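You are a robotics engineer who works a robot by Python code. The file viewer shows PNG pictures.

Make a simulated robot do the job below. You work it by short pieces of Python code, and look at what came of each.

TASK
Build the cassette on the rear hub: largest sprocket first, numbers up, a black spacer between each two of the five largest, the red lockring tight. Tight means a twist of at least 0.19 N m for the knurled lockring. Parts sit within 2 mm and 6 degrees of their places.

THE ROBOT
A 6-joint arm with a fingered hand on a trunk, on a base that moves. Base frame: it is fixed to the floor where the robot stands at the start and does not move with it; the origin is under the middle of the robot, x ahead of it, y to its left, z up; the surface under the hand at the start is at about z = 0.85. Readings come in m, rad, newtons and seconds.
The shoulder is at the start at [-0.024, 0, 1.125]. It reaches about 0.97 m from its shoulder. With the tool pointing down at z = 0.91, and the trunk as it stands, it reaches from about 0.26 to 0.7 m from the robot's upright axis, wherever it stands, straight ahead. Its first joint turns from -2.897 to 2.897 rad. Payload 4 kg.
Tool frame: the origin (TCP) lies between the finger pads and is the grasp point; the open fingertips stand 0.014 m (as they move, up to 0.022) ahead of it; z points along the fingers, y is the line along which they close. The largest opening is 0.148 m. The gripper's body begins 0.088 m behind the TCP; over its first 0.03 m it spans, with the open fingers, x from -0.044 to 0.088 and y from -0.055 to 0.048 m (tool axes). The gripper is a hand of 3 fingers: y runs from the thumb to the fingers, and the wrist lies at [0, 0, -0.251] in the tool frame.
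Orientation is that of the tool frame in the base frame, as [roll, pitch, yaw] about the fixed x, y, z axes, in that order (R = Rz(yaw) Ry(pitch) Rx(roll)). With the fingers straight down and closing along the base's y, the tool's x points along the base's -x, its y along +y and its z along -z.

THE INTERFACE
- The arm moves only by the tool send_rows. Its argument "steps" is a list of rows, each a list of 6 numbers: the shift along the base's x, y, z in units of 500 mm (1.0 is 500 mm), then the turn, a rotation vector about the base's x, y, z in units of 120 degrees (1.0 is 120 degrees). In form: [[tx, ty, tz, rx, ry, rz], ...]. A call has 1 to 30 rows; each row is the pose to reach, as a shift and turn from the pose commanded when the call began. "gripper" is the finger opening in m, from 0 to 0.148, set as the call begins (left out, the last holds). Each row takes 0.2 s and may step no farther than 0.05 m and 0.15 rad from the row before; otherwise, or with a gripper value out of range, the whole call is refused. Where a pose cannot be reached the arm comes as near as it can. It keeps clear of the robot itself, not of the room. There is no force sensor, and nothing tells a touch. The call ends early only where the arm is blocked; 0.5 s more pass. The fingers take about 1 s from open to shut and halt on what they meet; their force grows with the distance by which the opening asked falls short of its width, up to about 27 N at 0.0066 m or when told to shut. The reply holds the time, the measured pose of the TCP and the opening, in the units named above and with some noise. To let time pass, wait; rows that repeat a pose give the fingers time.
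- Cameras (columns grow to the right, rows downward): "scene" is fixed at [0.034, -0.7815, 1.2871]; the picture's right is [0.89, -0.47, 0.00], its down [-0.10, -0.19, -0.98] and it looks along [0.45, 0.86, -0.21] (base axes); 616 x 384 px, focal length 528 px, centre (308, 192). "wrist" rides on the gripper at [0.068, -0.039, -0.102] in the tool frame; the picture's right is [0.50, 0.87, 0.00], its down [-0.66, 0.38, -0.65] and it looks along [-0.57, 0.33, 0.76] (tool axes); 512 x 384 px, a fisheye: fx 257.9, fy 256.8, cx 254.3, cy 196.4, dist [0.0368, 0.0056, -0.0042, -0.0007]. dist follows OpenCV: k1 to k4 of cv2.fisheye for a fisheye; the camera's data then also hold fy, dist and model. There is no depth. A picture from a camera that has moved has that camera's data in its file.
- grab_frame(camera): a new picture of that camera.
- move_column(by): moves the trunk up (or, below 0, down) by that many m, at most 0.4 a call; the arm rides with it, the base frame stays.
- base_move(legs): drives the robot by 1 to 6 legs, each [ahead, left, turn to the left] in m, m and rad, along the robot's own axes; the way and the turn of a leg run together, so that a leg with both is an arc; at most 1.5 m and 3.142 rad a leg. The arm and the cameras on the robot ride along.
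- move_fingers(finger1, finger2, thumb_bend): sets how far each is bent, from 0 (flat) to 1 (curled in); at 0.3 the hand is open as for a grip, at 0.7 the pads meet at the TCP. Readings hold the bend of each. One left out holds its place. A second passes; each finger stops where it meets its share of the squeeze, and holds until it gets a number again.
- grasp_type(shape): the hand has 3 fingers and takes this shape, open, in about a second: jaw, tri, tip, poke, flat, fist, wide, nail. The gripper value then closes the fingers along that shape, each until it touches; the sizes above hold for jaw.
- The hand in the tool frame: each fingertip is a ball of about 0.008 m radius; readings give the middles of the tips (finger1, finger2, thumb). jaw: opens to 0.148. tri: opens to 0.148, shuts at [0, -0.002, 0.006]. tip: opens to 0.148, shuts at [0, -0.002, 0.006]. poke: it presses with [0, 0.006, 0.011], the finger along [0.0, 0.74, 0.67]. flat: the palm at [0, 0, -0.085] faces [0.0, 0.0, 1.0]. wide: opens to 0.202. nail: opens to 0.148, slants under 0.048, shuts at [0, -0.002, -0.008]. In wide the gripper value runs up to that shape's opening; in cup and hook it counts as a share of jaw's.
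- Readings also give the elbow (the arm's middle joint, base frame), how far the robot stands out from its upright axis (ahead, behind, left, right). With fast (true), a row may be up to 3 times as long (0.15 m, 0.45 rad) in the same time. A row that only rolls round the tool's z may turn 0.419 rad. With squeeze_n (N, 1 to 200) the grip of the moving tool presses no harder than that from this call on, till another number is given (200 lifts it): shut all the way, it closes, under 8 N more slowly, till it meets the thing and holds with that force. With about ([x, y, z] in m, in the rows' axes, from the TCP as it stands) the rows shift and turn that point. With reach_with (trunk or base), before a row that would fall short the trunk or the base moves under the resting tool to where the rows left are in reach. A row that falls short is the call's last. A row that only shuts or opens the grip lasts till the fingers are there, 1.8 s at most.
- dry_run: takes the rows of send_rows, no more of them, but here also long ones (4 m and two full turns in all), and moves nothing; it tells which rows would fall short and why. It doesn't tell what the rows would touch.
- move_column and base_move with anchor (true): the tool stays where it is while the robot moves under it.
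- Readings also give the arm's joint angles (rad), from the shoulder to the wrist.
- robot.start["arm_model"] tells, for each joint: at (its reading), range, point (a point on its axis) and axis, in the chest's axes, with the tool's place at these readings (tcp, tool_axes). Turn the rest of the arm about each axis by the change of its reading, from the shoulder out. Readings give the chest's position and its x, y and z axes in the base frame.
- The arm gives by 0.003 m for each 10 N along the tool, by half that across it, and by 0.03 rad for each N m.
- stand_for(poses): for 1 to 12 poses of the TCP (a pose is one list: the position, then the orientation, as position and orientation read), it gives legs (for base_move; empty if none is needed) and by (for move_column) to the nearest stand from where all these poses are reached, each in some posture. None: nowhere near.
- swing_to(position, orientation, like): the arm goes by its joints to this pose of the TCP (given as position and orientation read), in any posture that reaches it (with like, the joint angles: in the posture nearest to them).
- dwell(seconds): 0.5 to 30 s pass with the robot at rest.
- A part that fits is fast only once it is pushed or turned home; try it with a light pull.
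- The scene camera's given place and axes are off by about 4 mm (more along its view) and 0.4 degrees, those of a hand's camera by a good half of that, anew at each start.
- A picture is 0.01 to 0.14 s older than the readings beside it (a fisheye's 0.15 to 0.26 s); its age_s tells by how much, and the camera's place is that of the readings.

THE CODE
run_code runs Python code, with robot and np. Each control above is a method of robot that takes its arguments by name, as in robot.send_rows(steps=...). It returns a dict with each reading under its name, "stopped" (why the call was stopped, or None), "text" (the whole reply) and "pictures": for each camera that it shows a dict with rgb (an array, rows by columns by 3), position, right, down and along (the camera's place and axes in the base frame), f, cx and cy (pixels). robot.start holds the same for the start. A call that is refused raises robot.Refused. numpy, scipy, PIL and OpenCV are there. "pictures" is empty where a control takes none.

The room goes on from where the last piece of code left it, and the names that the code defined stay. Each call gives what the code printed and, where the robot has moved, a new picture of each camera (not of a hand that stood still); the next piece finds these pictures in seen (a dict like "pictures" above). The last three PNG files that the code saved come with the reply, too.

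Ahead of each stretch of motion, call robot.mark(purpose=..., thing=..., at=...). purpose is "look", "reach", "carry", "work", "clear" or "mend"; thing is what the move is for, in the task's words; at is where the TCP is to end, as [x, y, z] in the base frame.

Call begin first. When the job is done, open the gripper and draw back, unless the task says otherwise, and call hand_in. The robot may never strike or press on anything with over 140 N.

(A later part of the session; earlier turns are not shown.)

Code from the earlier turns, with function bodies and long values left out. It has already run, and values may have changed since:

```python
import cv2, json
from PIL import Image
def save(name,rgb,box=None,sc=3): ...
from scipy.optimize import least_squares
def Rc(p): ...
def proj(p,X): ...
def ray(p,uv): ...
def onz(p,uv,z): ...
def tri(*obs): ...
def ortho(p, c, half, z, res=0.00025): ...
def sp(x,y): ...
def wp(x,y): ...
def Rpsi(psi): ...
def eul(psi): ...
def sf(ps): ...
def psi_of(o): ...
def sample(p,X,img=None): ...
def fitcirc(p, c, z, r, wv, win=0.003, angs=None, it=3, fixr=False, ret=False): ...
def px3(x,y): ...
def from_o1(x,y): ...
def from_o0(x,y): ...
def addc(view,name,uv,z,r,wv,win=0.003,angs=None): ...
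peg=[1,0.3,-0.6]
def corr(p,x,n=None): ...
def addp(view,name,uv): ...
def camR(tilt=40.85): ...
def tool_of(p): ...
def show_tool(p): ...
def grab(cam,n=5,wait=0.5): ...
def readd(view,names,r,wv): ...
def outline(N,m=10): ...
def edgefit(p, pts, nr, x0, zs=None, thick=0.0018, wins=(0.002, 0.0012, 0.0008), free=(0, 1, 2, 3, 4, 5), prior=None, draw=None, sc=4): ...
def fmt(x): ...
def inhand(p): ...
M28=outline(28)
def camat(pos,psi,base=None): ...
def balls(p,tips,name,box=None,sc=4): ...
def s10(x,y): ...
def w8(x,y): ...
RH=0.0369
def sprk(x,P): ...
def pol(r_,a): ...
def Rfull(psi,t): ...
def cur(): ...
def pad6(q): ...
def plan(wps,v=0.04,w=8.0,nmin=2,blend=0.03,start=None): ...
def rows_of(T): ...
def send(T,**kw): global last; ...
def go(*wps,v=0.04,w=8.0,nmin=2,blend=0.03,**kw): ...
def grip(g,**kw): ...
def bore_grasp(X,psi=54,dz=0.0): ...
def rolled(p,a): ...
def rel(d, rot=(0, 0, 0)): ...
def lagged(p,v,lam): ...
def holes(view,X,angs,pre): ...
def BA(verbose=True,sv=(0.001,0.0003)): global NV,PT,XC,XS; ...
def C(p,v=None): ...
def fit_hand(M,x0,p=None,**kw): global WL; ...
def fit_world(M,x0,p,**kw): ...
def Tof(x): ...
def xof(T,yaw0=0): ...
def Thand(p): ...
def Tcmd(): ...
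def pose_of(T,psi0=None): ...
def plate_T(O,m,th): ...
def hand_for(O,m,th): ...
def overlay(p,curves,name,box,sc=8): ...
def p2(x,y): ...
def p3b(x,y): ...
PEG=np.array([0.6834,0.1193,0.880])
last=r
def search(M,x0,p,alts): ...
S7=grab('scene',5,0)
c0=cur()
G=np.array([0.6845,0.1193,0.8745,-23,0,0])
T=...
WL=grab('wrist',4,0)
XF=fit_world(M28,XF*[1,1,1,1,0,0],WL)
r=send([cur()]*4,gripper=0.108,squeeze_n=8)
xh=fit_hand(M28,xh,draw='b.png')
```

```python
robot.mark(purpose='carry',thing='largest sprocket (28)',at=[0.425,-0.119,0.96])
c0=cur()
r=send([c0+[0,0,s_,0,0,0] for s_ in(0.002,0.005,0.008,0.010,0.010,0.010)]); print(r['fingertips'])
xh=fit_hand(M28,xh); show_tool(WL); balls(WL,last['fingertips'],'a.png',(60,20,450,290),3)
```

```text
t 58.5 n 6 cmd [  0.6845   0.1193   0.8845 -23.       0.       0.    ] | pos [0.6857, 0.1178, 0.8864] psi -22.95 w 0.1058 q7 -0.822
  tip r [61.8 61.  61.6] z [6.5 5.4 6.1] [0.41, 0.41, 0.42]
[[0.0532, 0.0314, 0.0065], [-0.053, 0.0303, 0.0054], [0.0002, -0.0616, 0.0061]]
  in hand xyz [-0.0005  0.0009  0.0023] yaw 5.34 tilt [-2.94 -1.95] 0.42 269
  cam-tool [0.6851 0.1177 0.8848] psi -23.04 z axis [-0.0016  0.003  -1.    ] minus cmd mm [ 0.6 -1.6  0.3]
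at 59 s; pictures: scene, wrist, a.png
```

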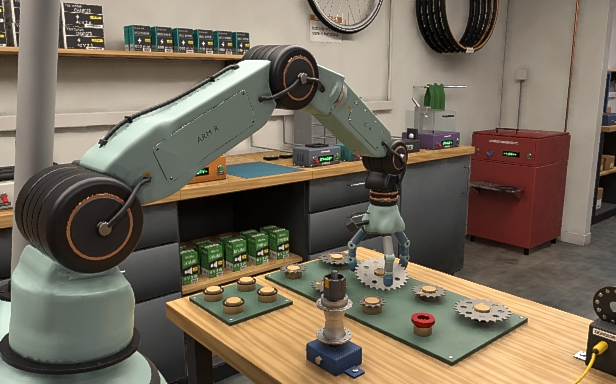

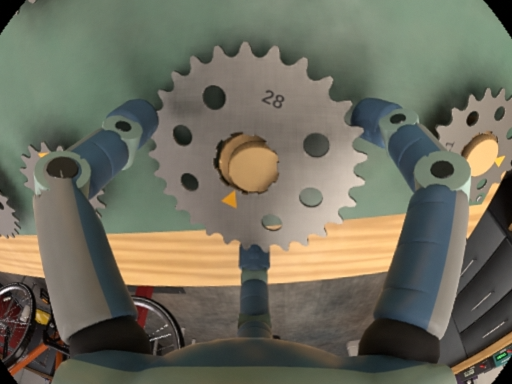

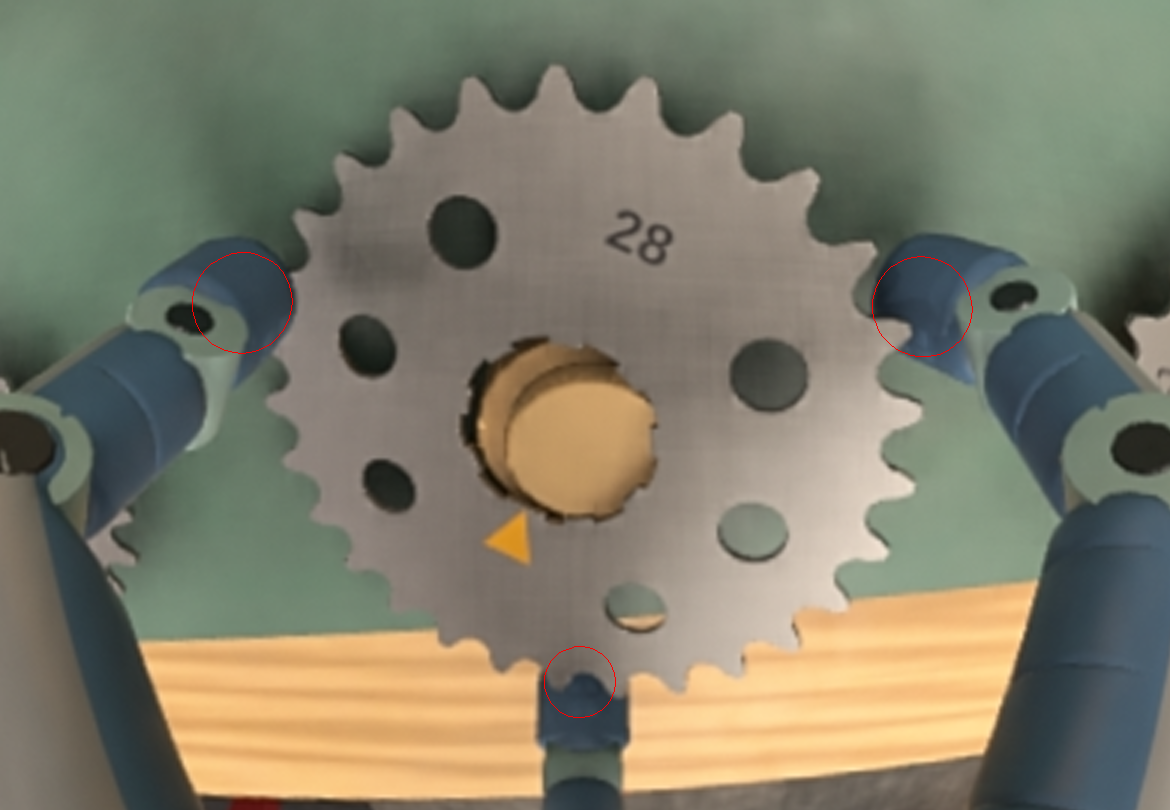

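```python
def from_holes(p,pts,x0,conv):
    wo=[(pol(0,0),conv(*pts[0])),(pol(0.0236,0),conv(*pts[1]))]+[(pol(RH,a_),conv(*u)) for a_,u in zip((45,90,135,-45,-90,-135),pts[2:])]
    f=least_squares(lambda x:np.ravel([proj(C(p),sprk(x,P))-u for P,u in wo]),x0,x_scale=[.01,.01,.01,.1,.1,.1])
    X=fit_world(M28,f.x+[0,0,0,np.radians(1.3),0,0],p); n_=Tof(X)[:3,2]
    print('down dir',np.degrees(np.arctan2(n_[1],n_[0])),'tilt',np.degrees(np.arccos(n_[2])),'low edge',X[2]-0.0018-0.059*np.sin(np.arccos(n_[2]))); return X
XF=from_holes(WL,[(560,430),(512,541),(636,607),(753,532),(768,374),(389,486),(368,346),(463,232)],XF,p3b)
xh=xof(np.linalg.inv(Thand(WL))@Tof(XF)); print(fmt(xh))
for a_ in(150,30,270): print(a_, sprk(xh,pol(0.057,a_-np.degrees(xh[3]))).round(4))
S7=grab('scene',5,0); save('b.png',S7['rgb'],(325,215,455,325),10)
```

```text
world xyz [0.6811 0.1128 0.8791] yaw -11.82 tilt [16.55 -5.75] 0.17 295
down dir -109.15861178104724 tilt 17.51961691986846 low edge 0.8595443153032738
xyz [-0.0017 -0.0061 -0.0057] yaw 11.24 tilt [17.36  1.04]
150 [-0.051   0.021   0.0037]
30 [0.0477 0.0213 0.0019]
270 [-0.0019 -0.0605 -0.0227]
at 59 s; pictures: b.png
```

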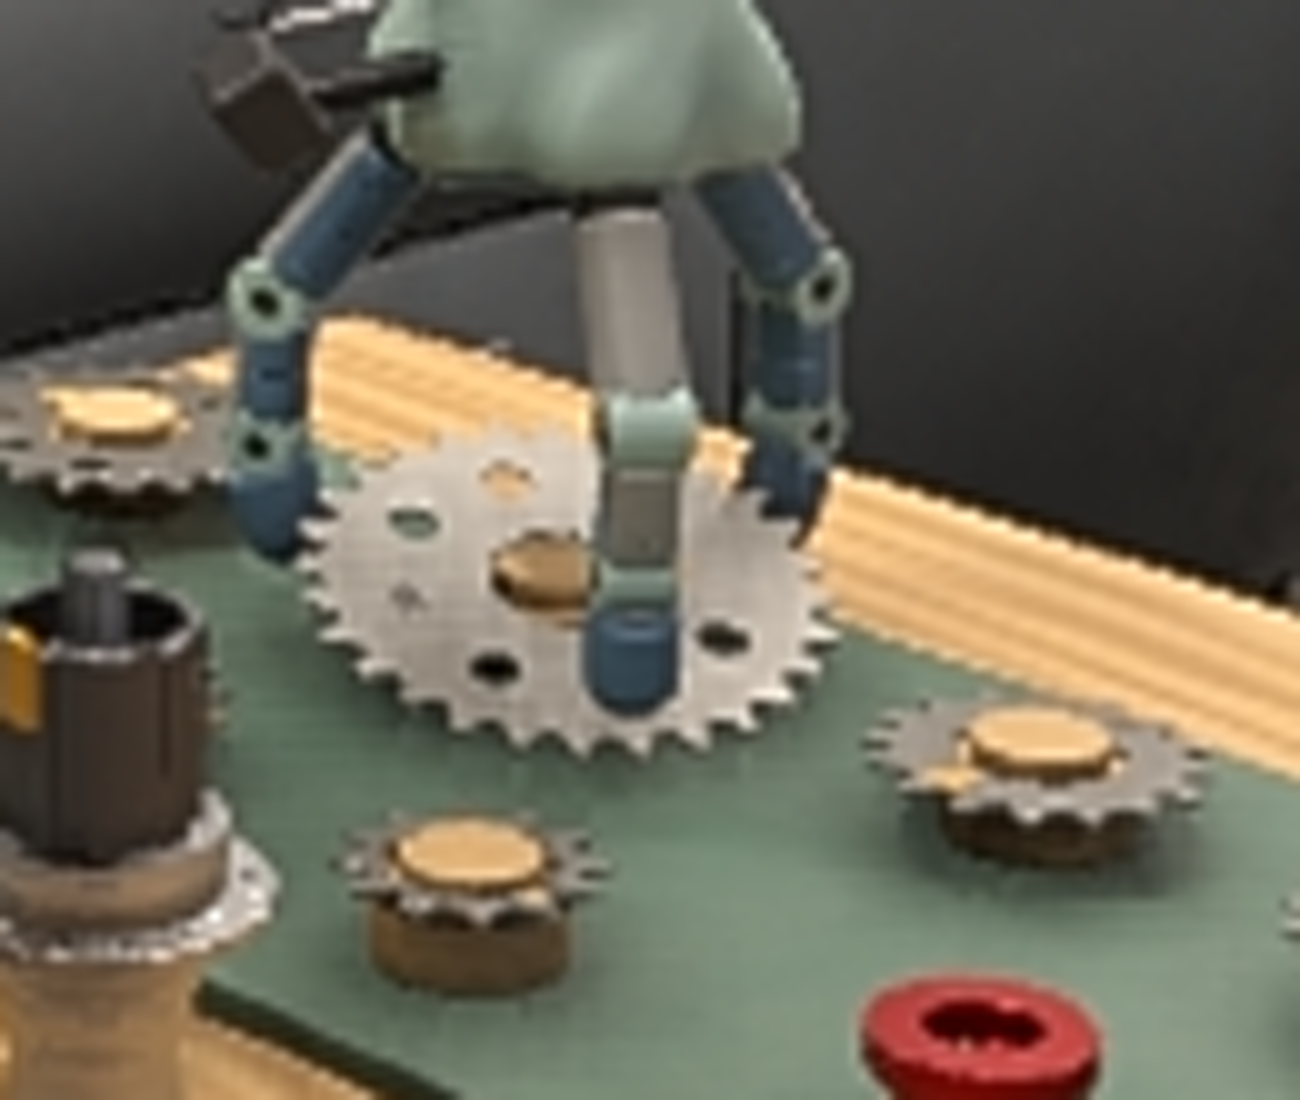

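```python
def reseat(lo_deg,psi,presser,pushers,rise=0.024):
    global last
    lo=np.radians(lo_deg); tv=np.array([-np.sin(lo),np.cos(lo)])*17.3; nn=Rfull(psi,tv)@np.array([0,0,-1.])
    GP=np.r_[np.array([PEG[0],PEG[1],0.8795])+0.0058*nn-[0.0008,0,-0.0004],psi,tv]; A=GP+[0,0,0.028,0,0,0]
    send([cur()]+list(plan([cur()+[0,0,rise,0,0,0],A],v=0.02,w=8,blend=0.012)),gripper=0.134)
    robot.move_fingers(**{presser:0.548})
    send([GP+[0,0,s_,0,0,0] for s_ in(0.026,0.022,0.018,0.014,0.011,0.008,0.005,0.0025,0.001,0.001)])
    return GP
robot.mark(purpose='mend',thing='largest sprocket (28), reseat on its peg',at=[0.683,0.118,0.886])
GP=reseat(251,41,'finger2',None)
WL=grab('wrist',4,0); show_tool(WL)
XF=search(M28,[0.682,0.115,0.881,XF[3],0,0],WL,[np.array([0,dy,0,0,np.radians(t_),-np.radians(t_)/3]) for dy in(-0.002,0.001) for t_ in(-4,0,4,8)])
balls(WL,last['fingertips'],'a.png',(60,0,450,290),3)
```

```text
t 62.0 n 12 cmd [ 0.682   0.1177  0.9134 41.     16.3575 -5.6323] | pos [0.6829, 0.1175, 0.9135] psi 40.2 w 0.1337 q7 -2.309
  tip r [75.3 75.8 74.9] z [6.  6.8 5.9] [0.34, 0.34, 0.34]
t 65.8 n 10 cmd [ 0.682   0.1177  0.8864 41.     16.3575 -5.6323] | pos [0.6825, 0.1168, 0.8866] psi 39.85 w 0.1143 q7 -2.334
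  tip r [75.3 39.6 74.9] z [6.  5.9 5.9] [0.34, 0.53, 0.37]
  cam-tool [0.6835 0.1162 0.8863] psi 39.89 z axis [ 0.0964  0.286  -0.9534] minus cmd mm [ 1.4 -1.5 -0.2]
  world xyz [0.6834 0.1128 0.8809] yaw -11.25 tilt [ 3.1  -0.19] 0.19 277
at 66 s; pictures: scene, wrist, a.png
```

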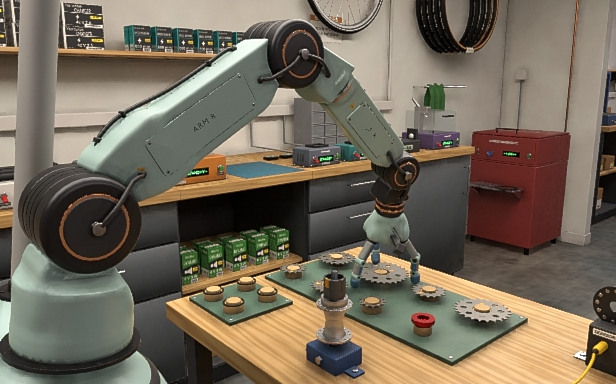

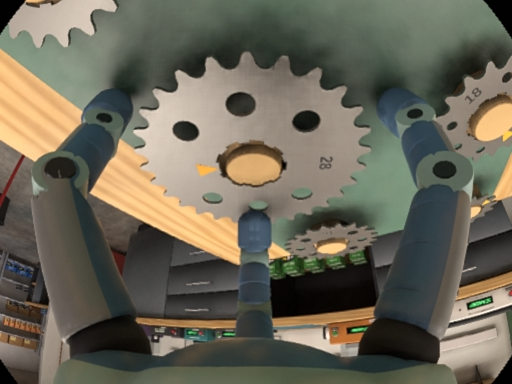

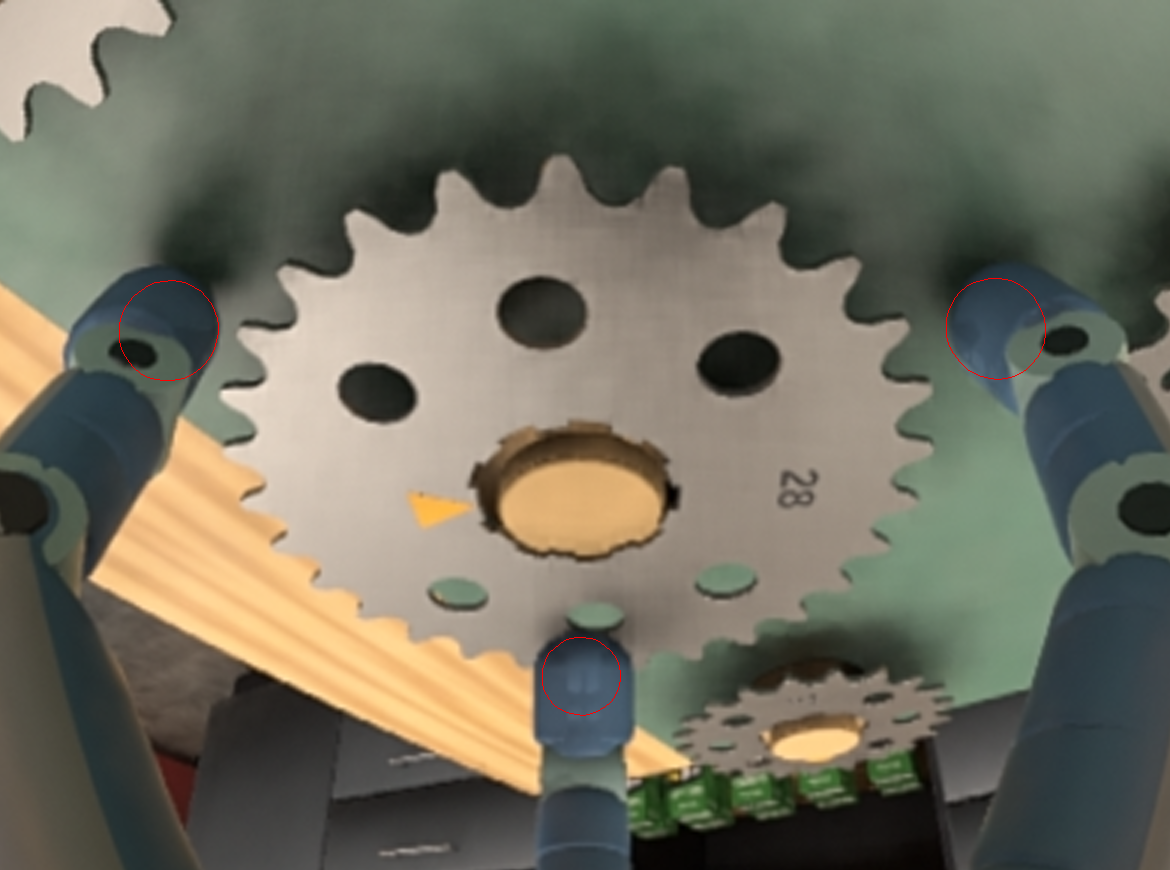

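```python
r=robot.move_fingers(finger1=0.403,thumb_bend=0.403); last=r; print(r['t'],r['fingertips'],r['bend'])
WL=grab('wrist',4,0); show_tool(WL); balls(WL,last['fingertips'],'a.png',(60,0,450,290),3)
XF=search(M28,[0.684,0.120,0.877,XF[3],0,0],WL,[np.array([0,dy,dz,np.radians(da),0,0]) for dy in(-0.002,0.002) for da in(-4,0,4) for dz in(-0.001,0.003)])
```

```text
67.1 [[0.0577, 0.0327, 0.0066], [-0.0319, 0.0176, 0.0053], [0.0001, -0.0629, 0.0068]] [0.38, 0.54, 0.43]
  cam-tool [0.6834 0.1163 0.886 ] psi 39.89 z axis [ 0.096   0.2853 -0.9536] minus cmd mm [ 1.3 -1.3 -0.5]
  world xyz [0.6836 0.1157 0.8807] yaw -13.18 tilt [-4.33  0.14] 0.29 285
at 67 s; pictures: scene, wrist, a.png
```

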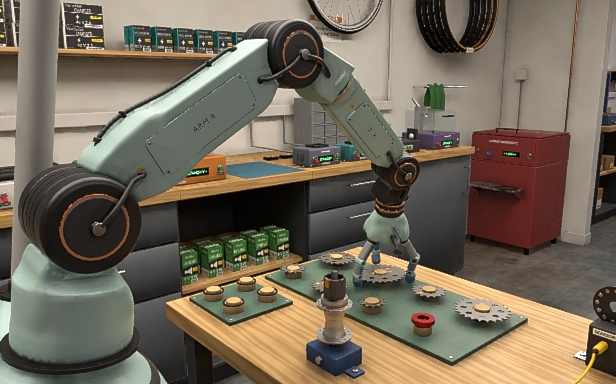

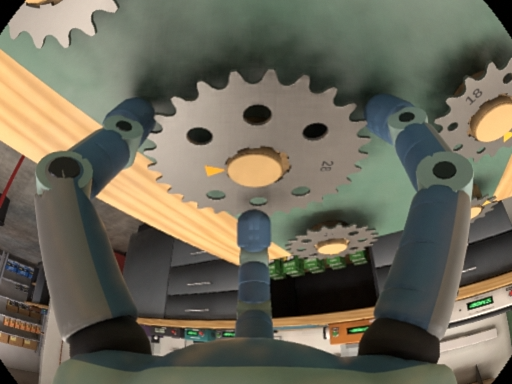

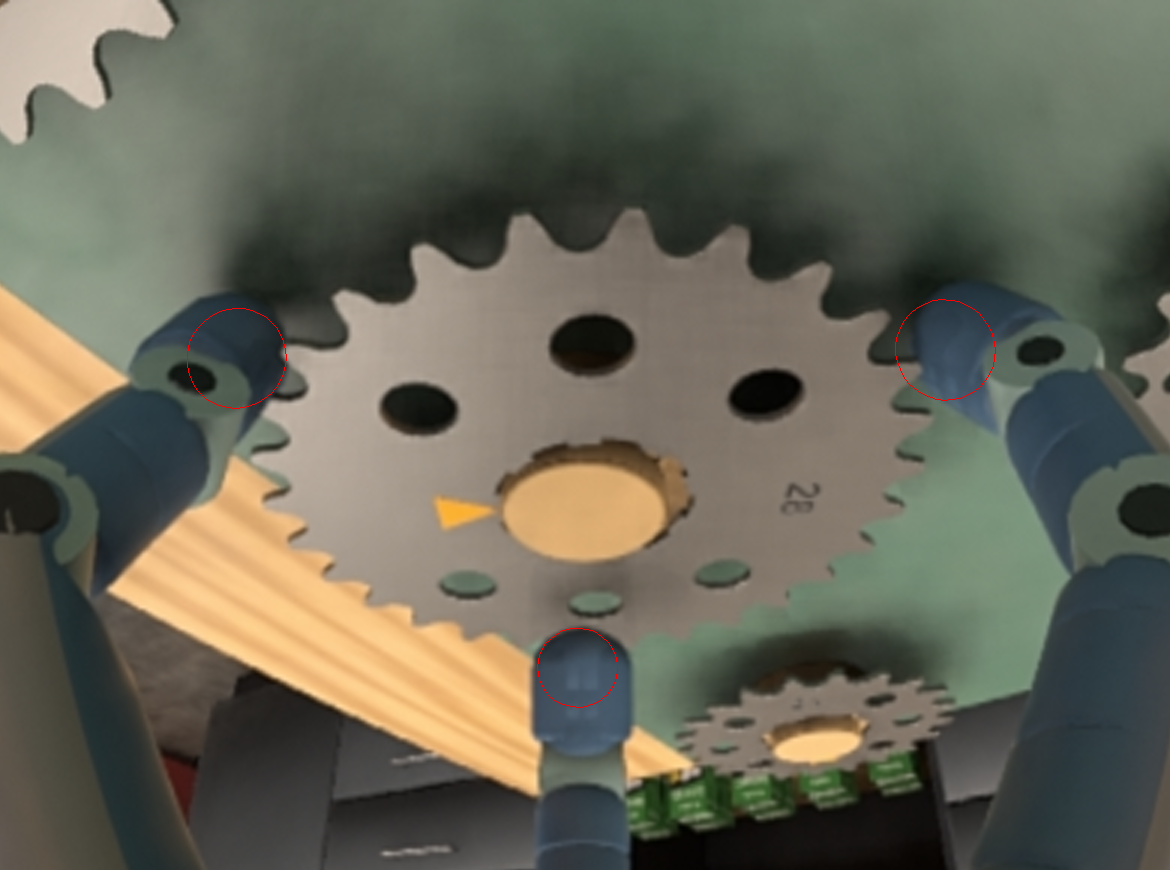

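```python
r=robot.move_fingers(finger1=0.345,thumb_bend=0.345); print(r['t'],r['fingertips'])
c0=cur(); tv=c0[4:].copy()
def lev(f,dz,xy=None): return np.r_[c0[:2]*f+np.array([0.6828,0.1197])*(1-f),dz,41,tv*f]
r=send([lev(0.95,c0[2]+0.004),lev(0.82,c0[2]+0.010)])
r=send([lev(0.7,c0[2]+0.013),lev(0.52,c0[2]+0.014),lev(0.3,c0[2]+0.013),lev(0.1,0.894),lev(0,0.887),lev(0,0.882),lev(0,0.8795),lev(0,0.8795),lev(0,0.8795)],gripper=0.130)
WL=grab('wrist',4,0); show_tool(WL)
XF=search(M28,[0.684,0.120,0.876,XF[3],0,0],WL,[np.array([dx,dy,0,np.radians(da),0,0]) for dx in(-0.002,0.002) for dy in(-0.002,0.002) for da in(-4,0,4)])
xh=fit_hand(M28,xof(np.linalg.inv(Thand(WL))@Tof(XF)),WL)
print('tooth phase at fingers',[round(((a_-np.degrees(xh[3]))/(360/28)+.5)%1-.5,2) for a_ in(150,30,270)])
balls(WL,last['fingertips'],'a.png',(60,0,450,290),3)
```

```text
68.4 [[0.065, 0.037, 0.0052], [-0.0336, 0.019, 0.0067], [-0.0007, -0.0781, 0.0067]]
t 69.3 n 2 cmd [ 0.6822  0.118   0.8964 41.     13.4131 -4.6185] | pos [0.6819, 0.1174, 0.8969] psi 40.43 w 0.1182 q7 -2.222
  tip r [75.5 38.6 79.3] z [5.5 6.7 6.1] [0.34, 0.54, 0.35]
t 71.2 n 9 cmd [ 0.6828  0.1197  0.8795 41.      0.     -0.    ] | pos [0.6828, 0.1194, 0.8789] psi 41.12 w 0.1287 q7 -1.934
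  tip r [72.9 73.5 73.7] z [6.4 6.3 7.1] [0.35, 0.35, 0.36]
  cam-tool [0.6839 0.1188 0.8787] psi 41.18 z axis [ 0.0027 -0.0007 -1.    ] minus cmd mm [ 1.1 -0.9 -0.8]
  world xyz [0.6832 0.1201 0.8762] yaw -16.19 tilt [-0.19 -0.06] 0.16 288
  in hand xyz [ 0.0003  0.0014 -0.0025] yaw -57.37 tilt [-0.05  0.17] 0.16 288
tooth phase at fingers [np.float64(0.13), np.float64(-0.2), np.float64(0.46)]
at 71 s; pictures: scene, wrist, a.png
```

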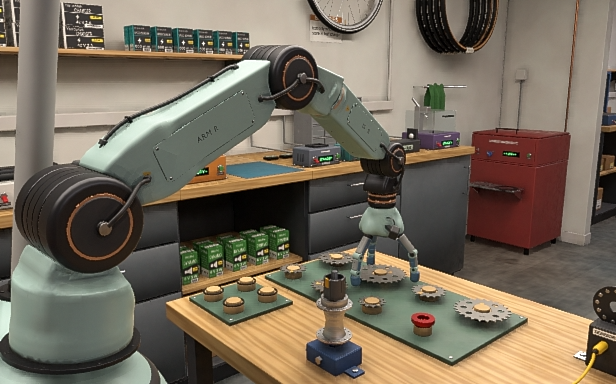

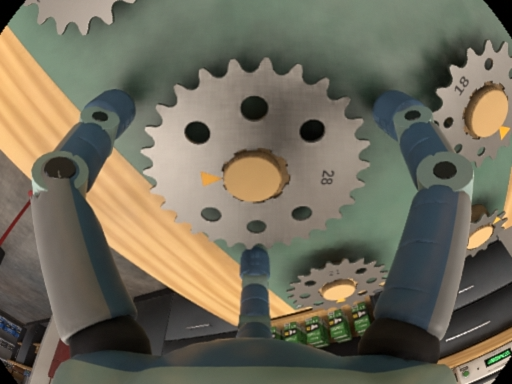

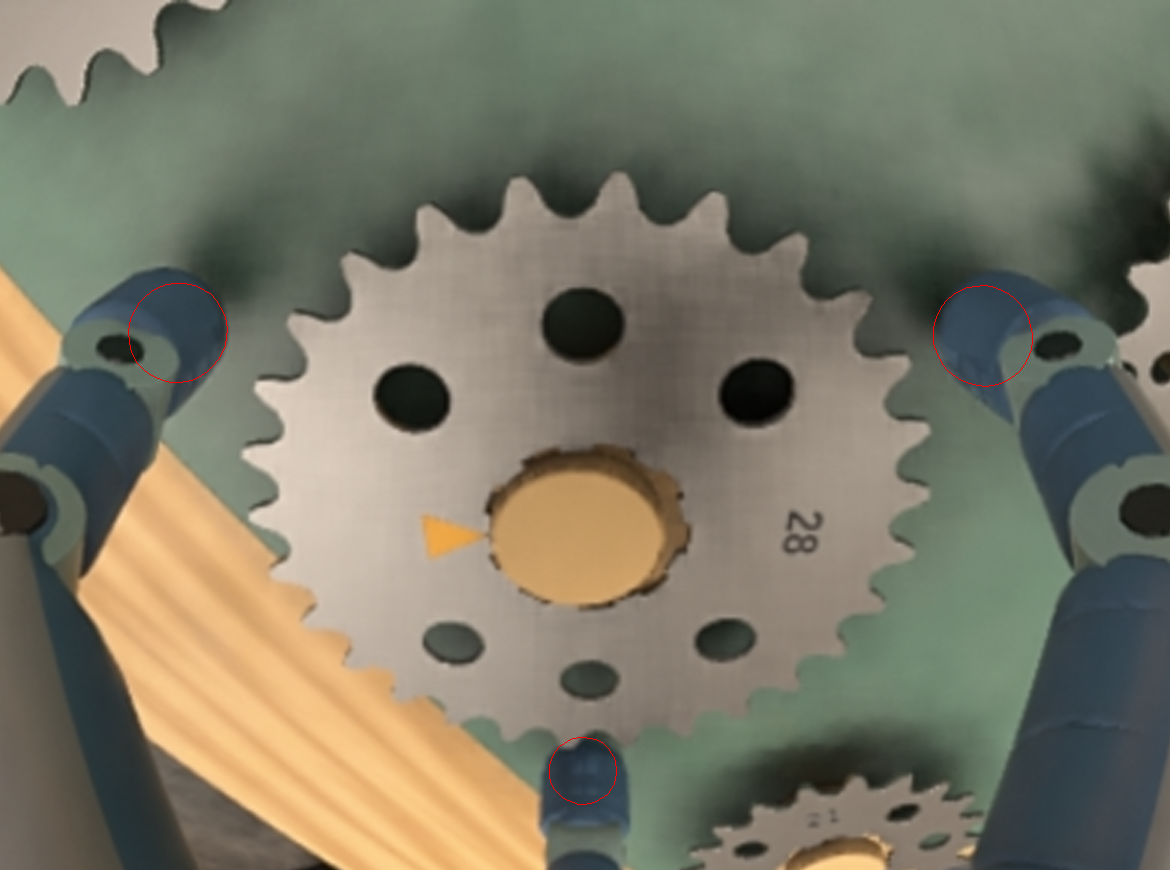

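```python
SER=[]
def snap(tag):
    global xh
    xh=fit_hand(M28,xh); SER.append((tag,WL,last,xh)); print('   ',tag,last['fingertips'])
snap('open')
r=send([cur()],gripper=0.107,squeeze_n=10); snap('closed')
r=send([cur()]); snap('hold1')
r=send([cur()]*3); snap('hold2')
def strip(items,name,box=(70,80,440,280),sc=2):
    ims=[]
    for tag,p,r_,x_ in items:
        im=cv2.resize(p['rgb'][box[1]:box[3],box[0]:box[2]],None,fx=sc,fy=sc,interpolation=cv2.INTER_CUBIC); cv2.putText(im,tag,(5,20),0,0.7,(255,255,0),2); ims.append(im)
    if len(ims)%2: ims.append(ims[0]*0)
    Image.fromarray(np.vstack([np.hstack(ims[i:i+2]) for i in range(0,len(ims),2)])).save(name)
strip(SER,'a.png')
```

```text
in hand xyz [ 0.0003  0.0014 -0.0025] yaw -57.38 tilt [-0.04  0.16] 0.16 289
    open [[0.0633, 0.0362, 0.0064], [-0.0634, 0.0371, 0.0063], [-0.0001, -0.0737, 0.0071]]
t 72.7 n 1 cmd [ 0.6828  0.1197  0.8795 41.      0.     -0.    ] | pos [0.6829, 0.1194, 0.8786] psi 41.12 w 0.0963 q7 -1.934
  tip r [53.5 54.6 62.8] z [5.6 6.5 6.4] [0.45, 0.45, 0.43]
  in hand xyz [ 0.0005  0.     -0.0022] yaw -59.26 tilt [2.31 0.23] 0.42 157
    closed [[0.0461, 0.0272, 0.0056], [-0.0475, 0.027, 0.0065], [-0.0009, -0.0628, 0.0064]]
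t 73.4 n 1 cmd [ 0.6828  0.1197  0.8795 41.      0.     -0.    ] | pos [0.6828, 0.1195, 0.8791] psi 41.12 w 0.0998 q7 -1.934
  tip r [57.3 56.5 62.2] z [5.9 5.7 5.3] [0.44, 0.44, 0.42]
  in hand xyz [-0.0009  0.     -0.0018] yaw -59.26 tilt [ 4.   -5.48] 0.45 298
    hold1 [[0.0499, 0.0282, 0.0059], [-0.0492, 0.0278, 0.0057], [-0.0007, -0.0622, 0.0053]]
t 74.3 n 3 cmd [ 0.6828  0.1197  0.8795 41.      0.     -0.    ] | pos [0.6828, 0.1194, 0.879] psi 41.12 w 0.1049 q7 -1.934
  tip r [61.1 61.4 62.2] z [5.3 6.  5.3] [0.41, 0.41, 0.43]
  in hand xyz [ 0.002   0.0001 -0.002 ] yaw -54.30 tilt [ 8.87 -0.46] 0.39 277
    hold2 [[0.0527, 0.031, 0.0053], [-0.0532, 0.0307, 0.006], [-0.0007, -0.0622, 0.0053]]
at 74 s; pictures: scene, wrist, a.png
```

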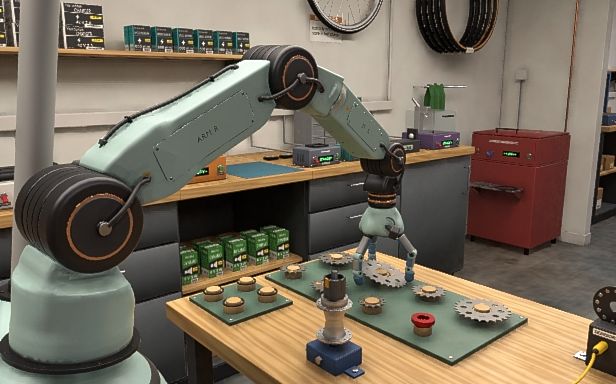

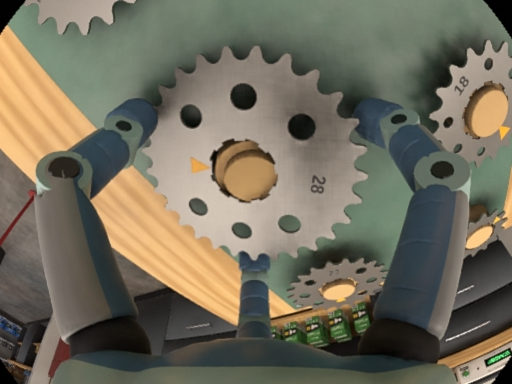

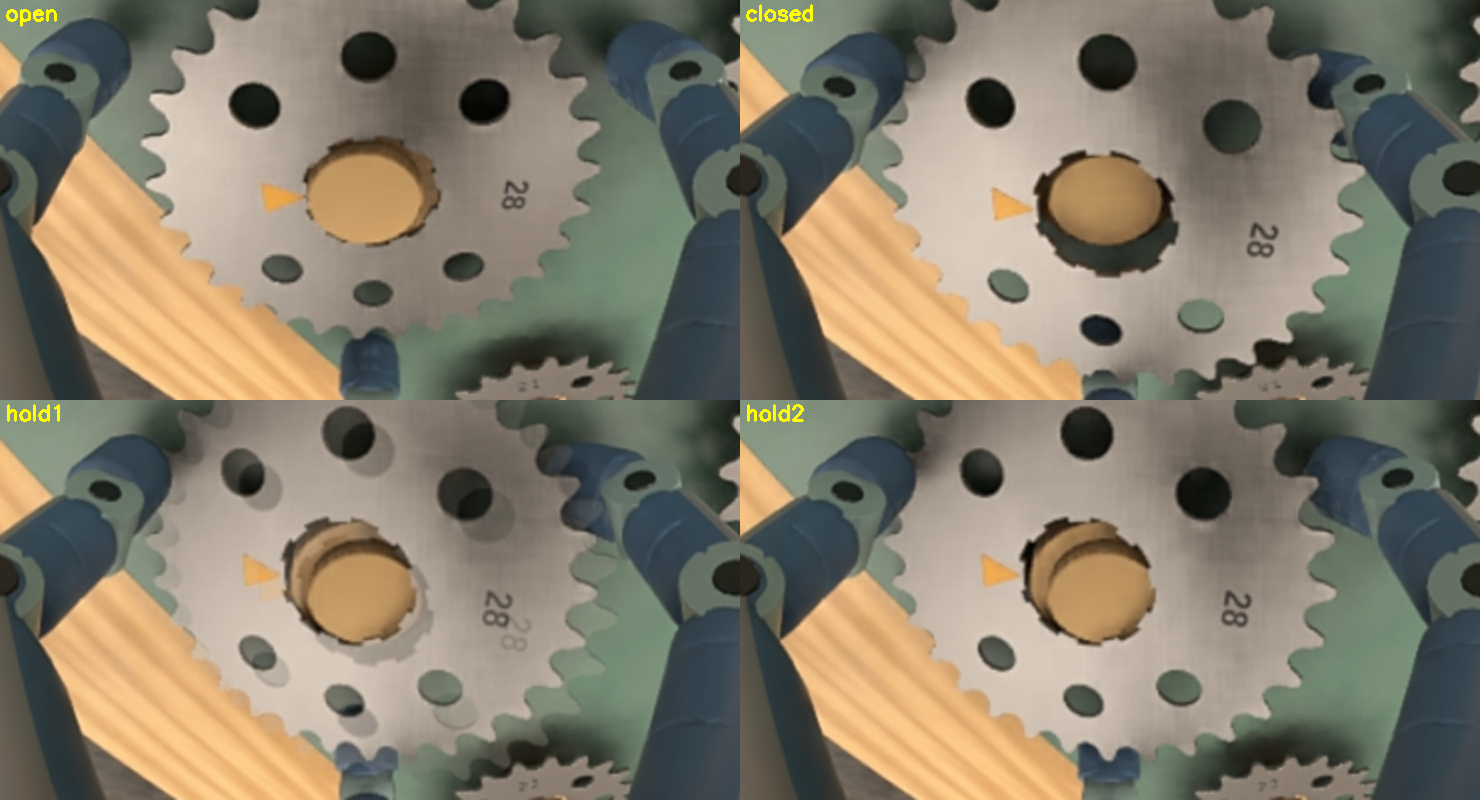

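```python
def cs_(x,y): return np.array([70+((x%740)+.5)/2-.5,80+((y%400)+.5)/2-.5])
for tag,p,pts in [('closed',SER[1][1],[(1107,213),(1009,205),(1008,285),(1100,330),(1200,315),(990,102),(1107,62),(1232,126)]),('hold2',SER[3][1],[(1088,582),(996,570),(996,653),(1083,700),(1179,688),(981,472),(1087,433),(1203,494)])]:
    X=from_holes(p,pts,[0.683,0.12,0.885,np.radians(-17),0,0],cs_); x_=xof(np.linalg.inv(Thand(p))@Tof(X)); print(tag,fmt(x_))
    for a_ in(150,30,270):
        P=sprk(x_,pol(0.057,a_-np.degrees(x_[3]))); print('   ',a_,'r',round(np.hypot(*P[:2])*1e3,1),'z',round(P[2]*1e3,1))
XF=X
save('a.png',SER[1][1]['rgb'],(40,20,480,320),3)
```

```text
world xyz [0.6844 0.1174 0.8876] yaw -17.86 tilt [10.1   9.09] 0.18 300
down dir -47.99445241868452 tilt 13.58949857496664 low edge 0.8719109898513374
closed xyz [-0.0005 -0.0013  0.0091] yaw -59.05 tilt [13.72  0.29]
    150 r 56.4 z 16.1
    30 r 55.5 z 15.6
    270 r 56.7 z -4.4
  world xyz [0.6881 0.1133 0.8784] yaw -17.90 tilt [13.22 11.47] 0.17 294
down dir -49.04231690262832 tilt 17.500401531292795 low edge 0.8588502534749918
hold2 xyz [-0.0005 -0.0069 -0.0005] yaw -59.10 tilt [17.63  0.04]
    150 r 53.8 z 8.2
    30 r 52.9 z 8.1
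    270 r 61.2 z -17.7
at 74 s; pictures: a.png
```

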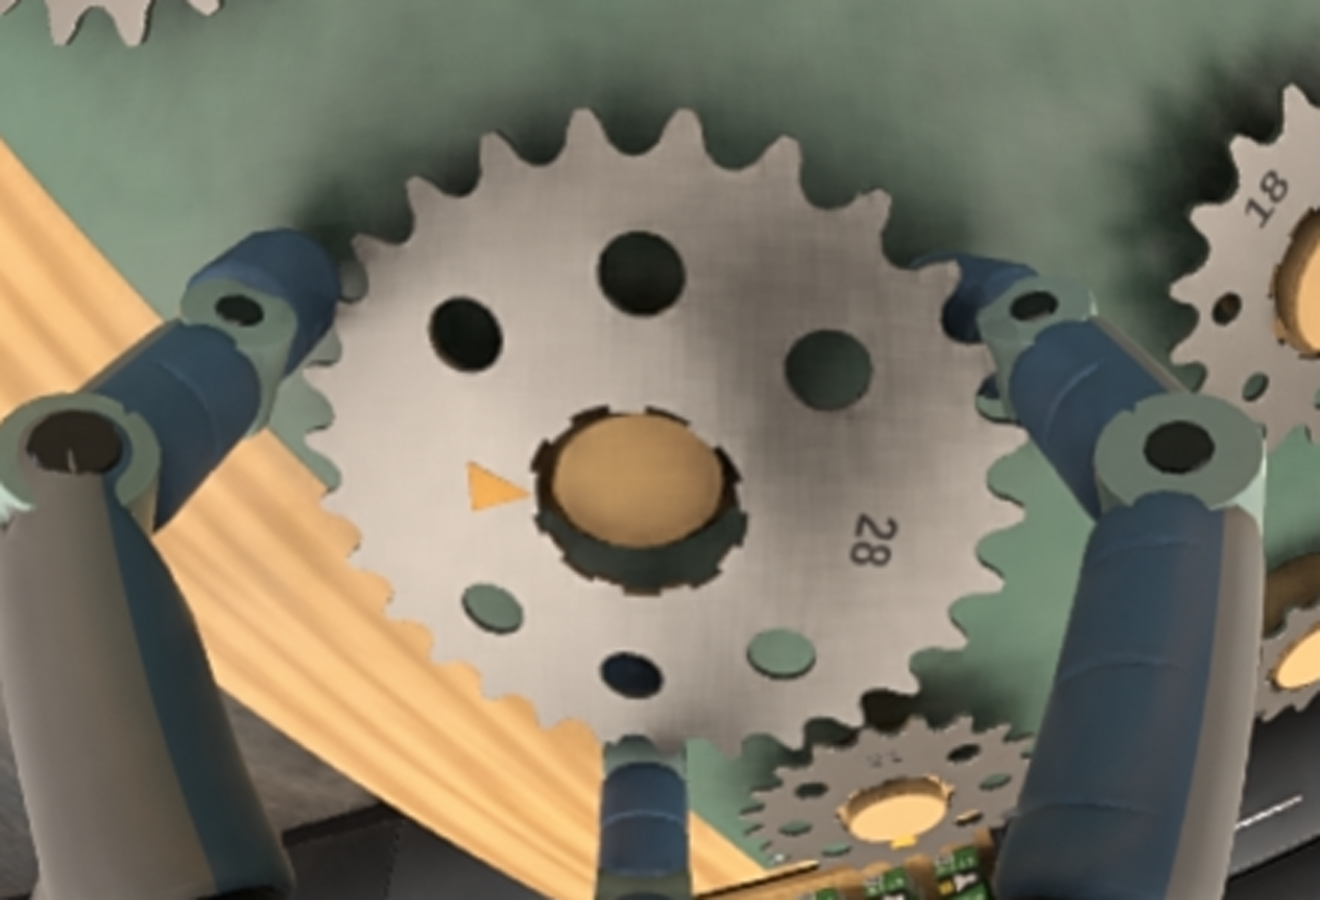

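```python
robot.mark(purpose='mend',thing='largest sprocket (28), reseat on its peg',at=[0.684,0.118,0.886])
GP=reseat(311,-19,'finger1',None,rise=0.030)
WL=grab('wrist',4,0); show_tool(WL)
XF=search(M28,[0.6875,0.1145,0.881,XF[3],0,0],WL,[np.array([0,dy,0,0,np.radians(t_),np.radians(t_)]) for dy in(-0.002,0.001) for t_ in(-3,0,3,6)])
balls(WL,last['fingertips'],'a.png',(60,0,450,290),3)
```

```text
t 77.8 n 12 cmd [  0.6837   0.118    0.9134 -19.      13.0565  11.3498] | pos [0.6837, 0.1176, 0.914] psi -17.8 w 0.1346 q7 -1.11
  tip r [75.4 75.6 75.4] z [5.4 6.  6.1] [0.34, 0.34, 0.34]
t 81.6 n 10 cmd [  0.6837   0.118    0.8864 -19.      13.0565  11.3498] | pos [0.6833, 0.1173, 0.8873] psi -17.74 w 0.0858 q7 -1.124
  tip r [38.7 75.6 75.4] z [7.  6.  6.1] [0.53, 0.34, 0.37]
  cam-tool [0.6831 0.1177 0.8858] psi -17.68 z axis [-0.1964  0.225  -0.9544] minus cmd mm [-0.6 -0.3 -0.7]
  world xyz [0.6861 0.1147 0.8817] yaw -18.07 tilt [1.22 1.39] 0.18 299
at 82 s; pictures: scene, wrist, a.png
```

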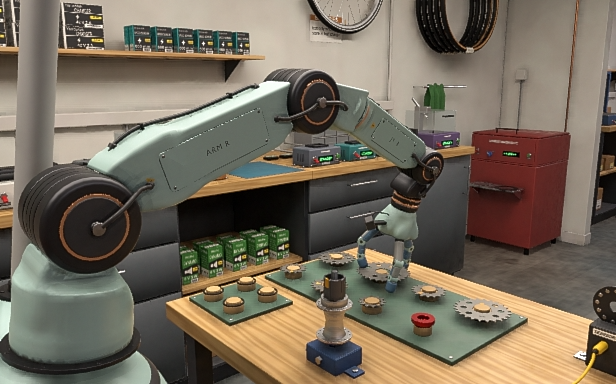

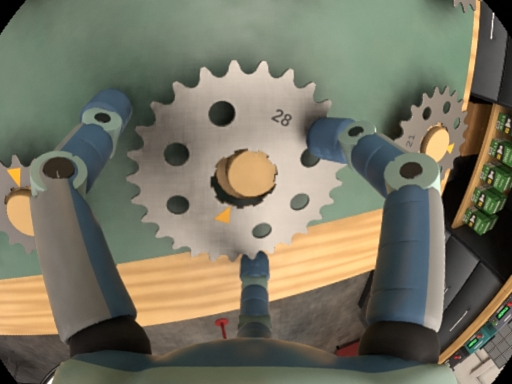

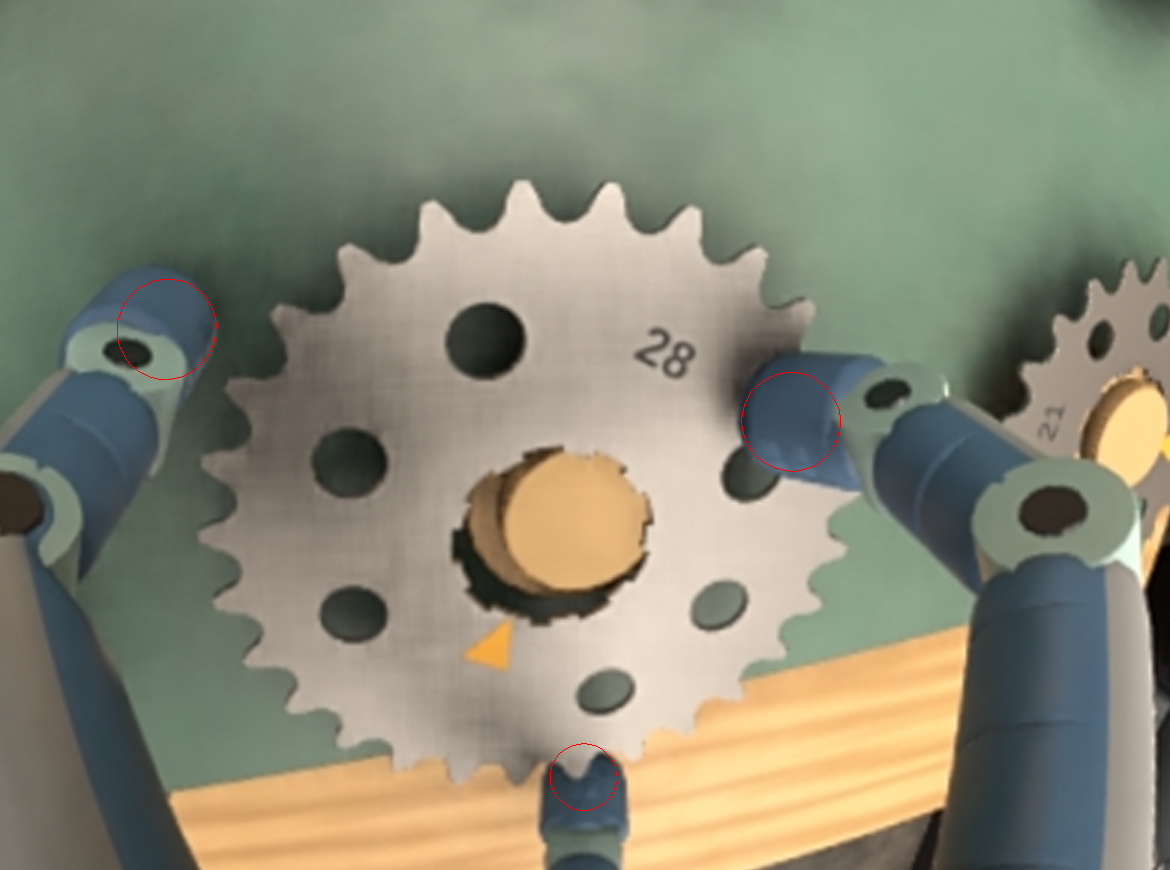

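```python
r=robot.move_fingers(finger2=0.40,thumb_bend=0.40); print(r['t'],r['fingertips'],r['bend'])
r=send([cur()])
WL=grab('wrist',4,0)
XF=search(M28,[0.683,0.120,0.877,XF[3],0,0],WL,[np.array([dx,-dx,dz,np.radians(da),0,0]) for dx in(-0.002,0.002) for da in(-4,0,4) for dz in(-0.001,0.003)])
balls(WL,last['fingertips'],'a.png',(60,0,450,290),3)
```

```text
82.9 [[0.0324, 0.0189, 0.0063], [-0.0548, 0.0314, 0.006], [0.0006, -0.0603, 0.0072]] [0.54, 0.4, 0.44]
t 83.6 n 1 cmd [  0.6837   0.118    0.8864 -19.      13.0565  11.3498] | pos [0.6838, 0.1174, 0.8869] psi -17.74 w 0.0767 q7 -1.124
  tip r [37.5 63.7 67.1] z [6.3 6.7 6. ] [0.54, 0.4, 0.41]
  world xyz [0.6812 0.119  0.8768] yaw -16.66 tilt [ 0.56 -2.65] 0.14 293
at 84 s; pictures: scene, wrist, a.png
```

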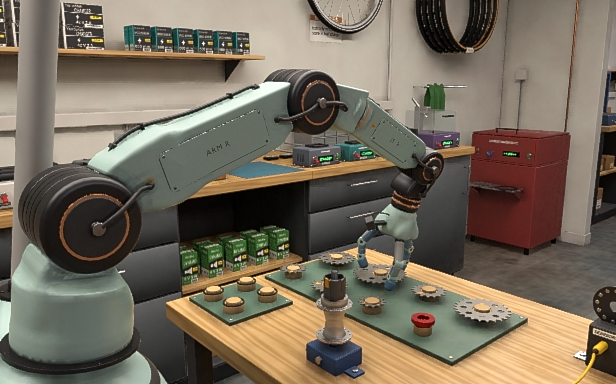

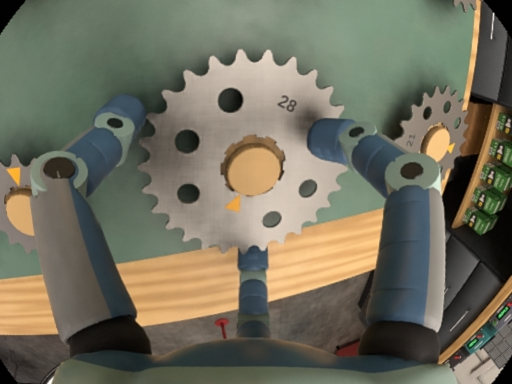

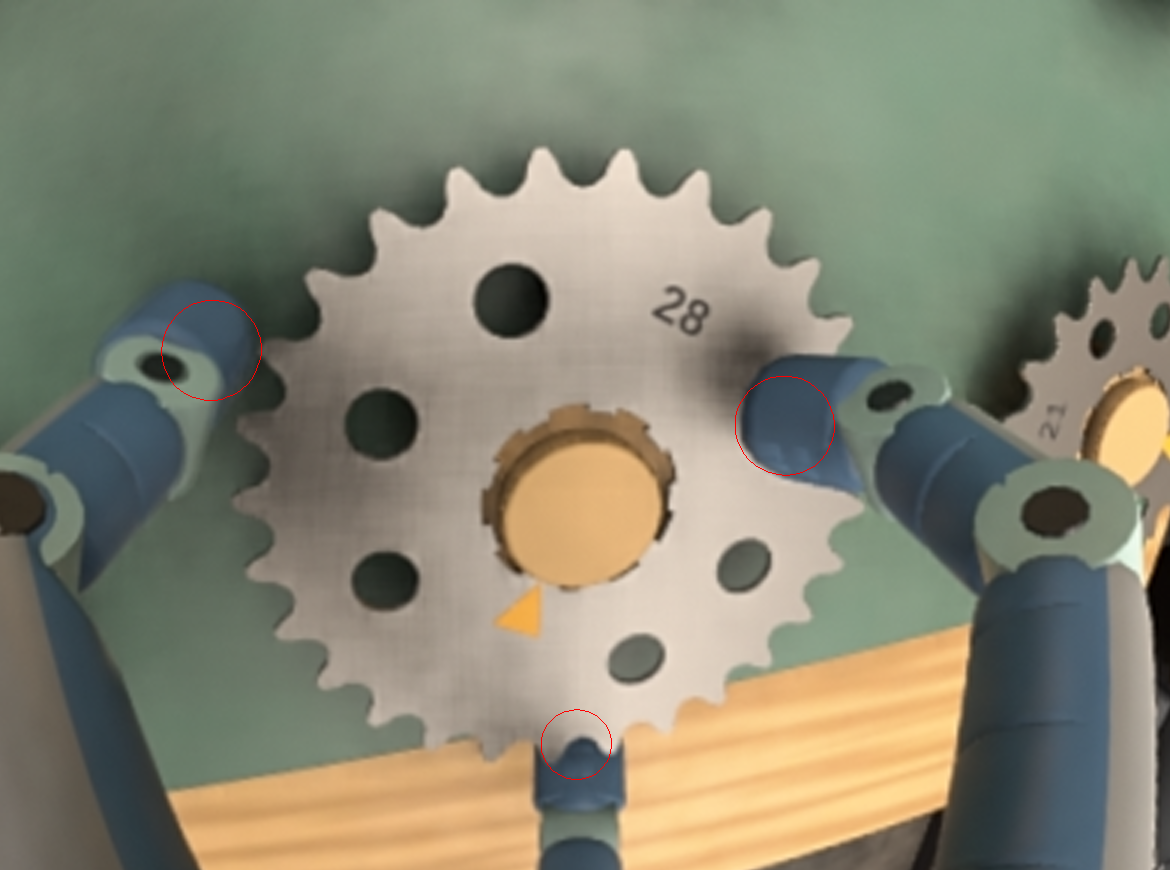

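```python
r=robot.move_fingers(finger2=0.345,thumb_bend=0.36); print(r['t'],r['fingertips'])
c0=cur(); tv=c0[4:].copy()
def lev(f,dz): return np.r_[c0[:2]*f+np.array([0.6826,0.1196])*(1-f),dz,c0[3]*f-16.6*(1-f),tv*f]
r=send([lev(0.95,c0[2]+0.004),lev(0.82,c0[2]+0.010)])
r=send([lev(0.7,c0[2]+0.013),lev(0.52,c0[2]+0.014),lev(0.3,c0[2]+0.013),lev(0.1,0.894),lev(0,0.886),lev(0,0.879),lev(0,0.8752),lev(0,0.8745),lev(0,0.8745)],gripper=0.128)
WL=grab('wrist',4,0); show_tool(WL)
XF=search(M28,[0.682,0.120,0.876,XF[3],0,0],WL,[np.array([dx,dy,0,np.radians(da),0,0]) for dx in(-0.002,0.002) for dy in(-0.002,0.002) for da in(-2,2)])
xh=fit_hand(M28,xof(np.linalg.inv(Thand(WL))@Tof(XF)),WL)
def phases(x_,N): print('  tooth phase f1,f2,thumb',[round(float(((a_-np.degrees(x_[3]))/(360/N)+.5)%1-.5),2) for a_ in(150,30,270)])
phases(xh,28)
def peg_in_hand(x_,dz=0.0037):
    c,rr,e=fitcirc(inhand(WL),x_[:2],x_[2]+dz,0.014,peg,0.0025); print('  peg in hand',(c*1e3).round(1),round(rr*1e3,2),round(e,2)); return c
pc=peg_in_hand(xh)
balls(WL,last['fingertips'],'a.png',(60,0,450,290),3)
```

```text
85.0 [[0.0324, 0.0189, 0.0063], [-0.0644, 0.0366, 0.0062], [-0.0004, -0.0748, 0.0055]]
t 85.9 n 2 cmd [  0.6835   0.1183   0.8964 -18.568   10.7063   9.3069] | pos [0.6841, 0.1179, 0.8976] psi -17.51 w 0.0833 q7 -1.103
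  tip r [37.5 74.1 73.6] z [6.3 6.2 6.2] [0.54, 0.34, 0.37]
t 88.0 n 9 cmd [  0.6826   0.1196   0.8745 -16.6      0.       0.    ] | pos [0.6819, 0.1199, 0.8754] psi -16.65 w 0.1262 q7 -0.927
  tip r [71.8 71.8 72.3] z [5.9 5.9 6.1] [0.36, 0.35, 0.37]
  cam-tool [0.6815 0.1189 0.874 ] psi -16.83 z axis [-0.0013  0.0027 -1.    ] minus cmd mm [-1.1 -0.7 -0.5]
  world xyz [0.6805 0.1192 0.8761] yaw -16.55 tilt [-0.13  0.23] 0.19 308
  in hand xyz [-0.0011  0.      0.002 ] yaw 0.28 tilt [-0.33  0.07] 0.19 308
  tooth phase f1,f2,thumb [-0.36, 0.31, -0.02]
  peg in hand [0.1 0.2] 13.67 0.13
at 88 s; pictures: scene, wrist, a.png
```

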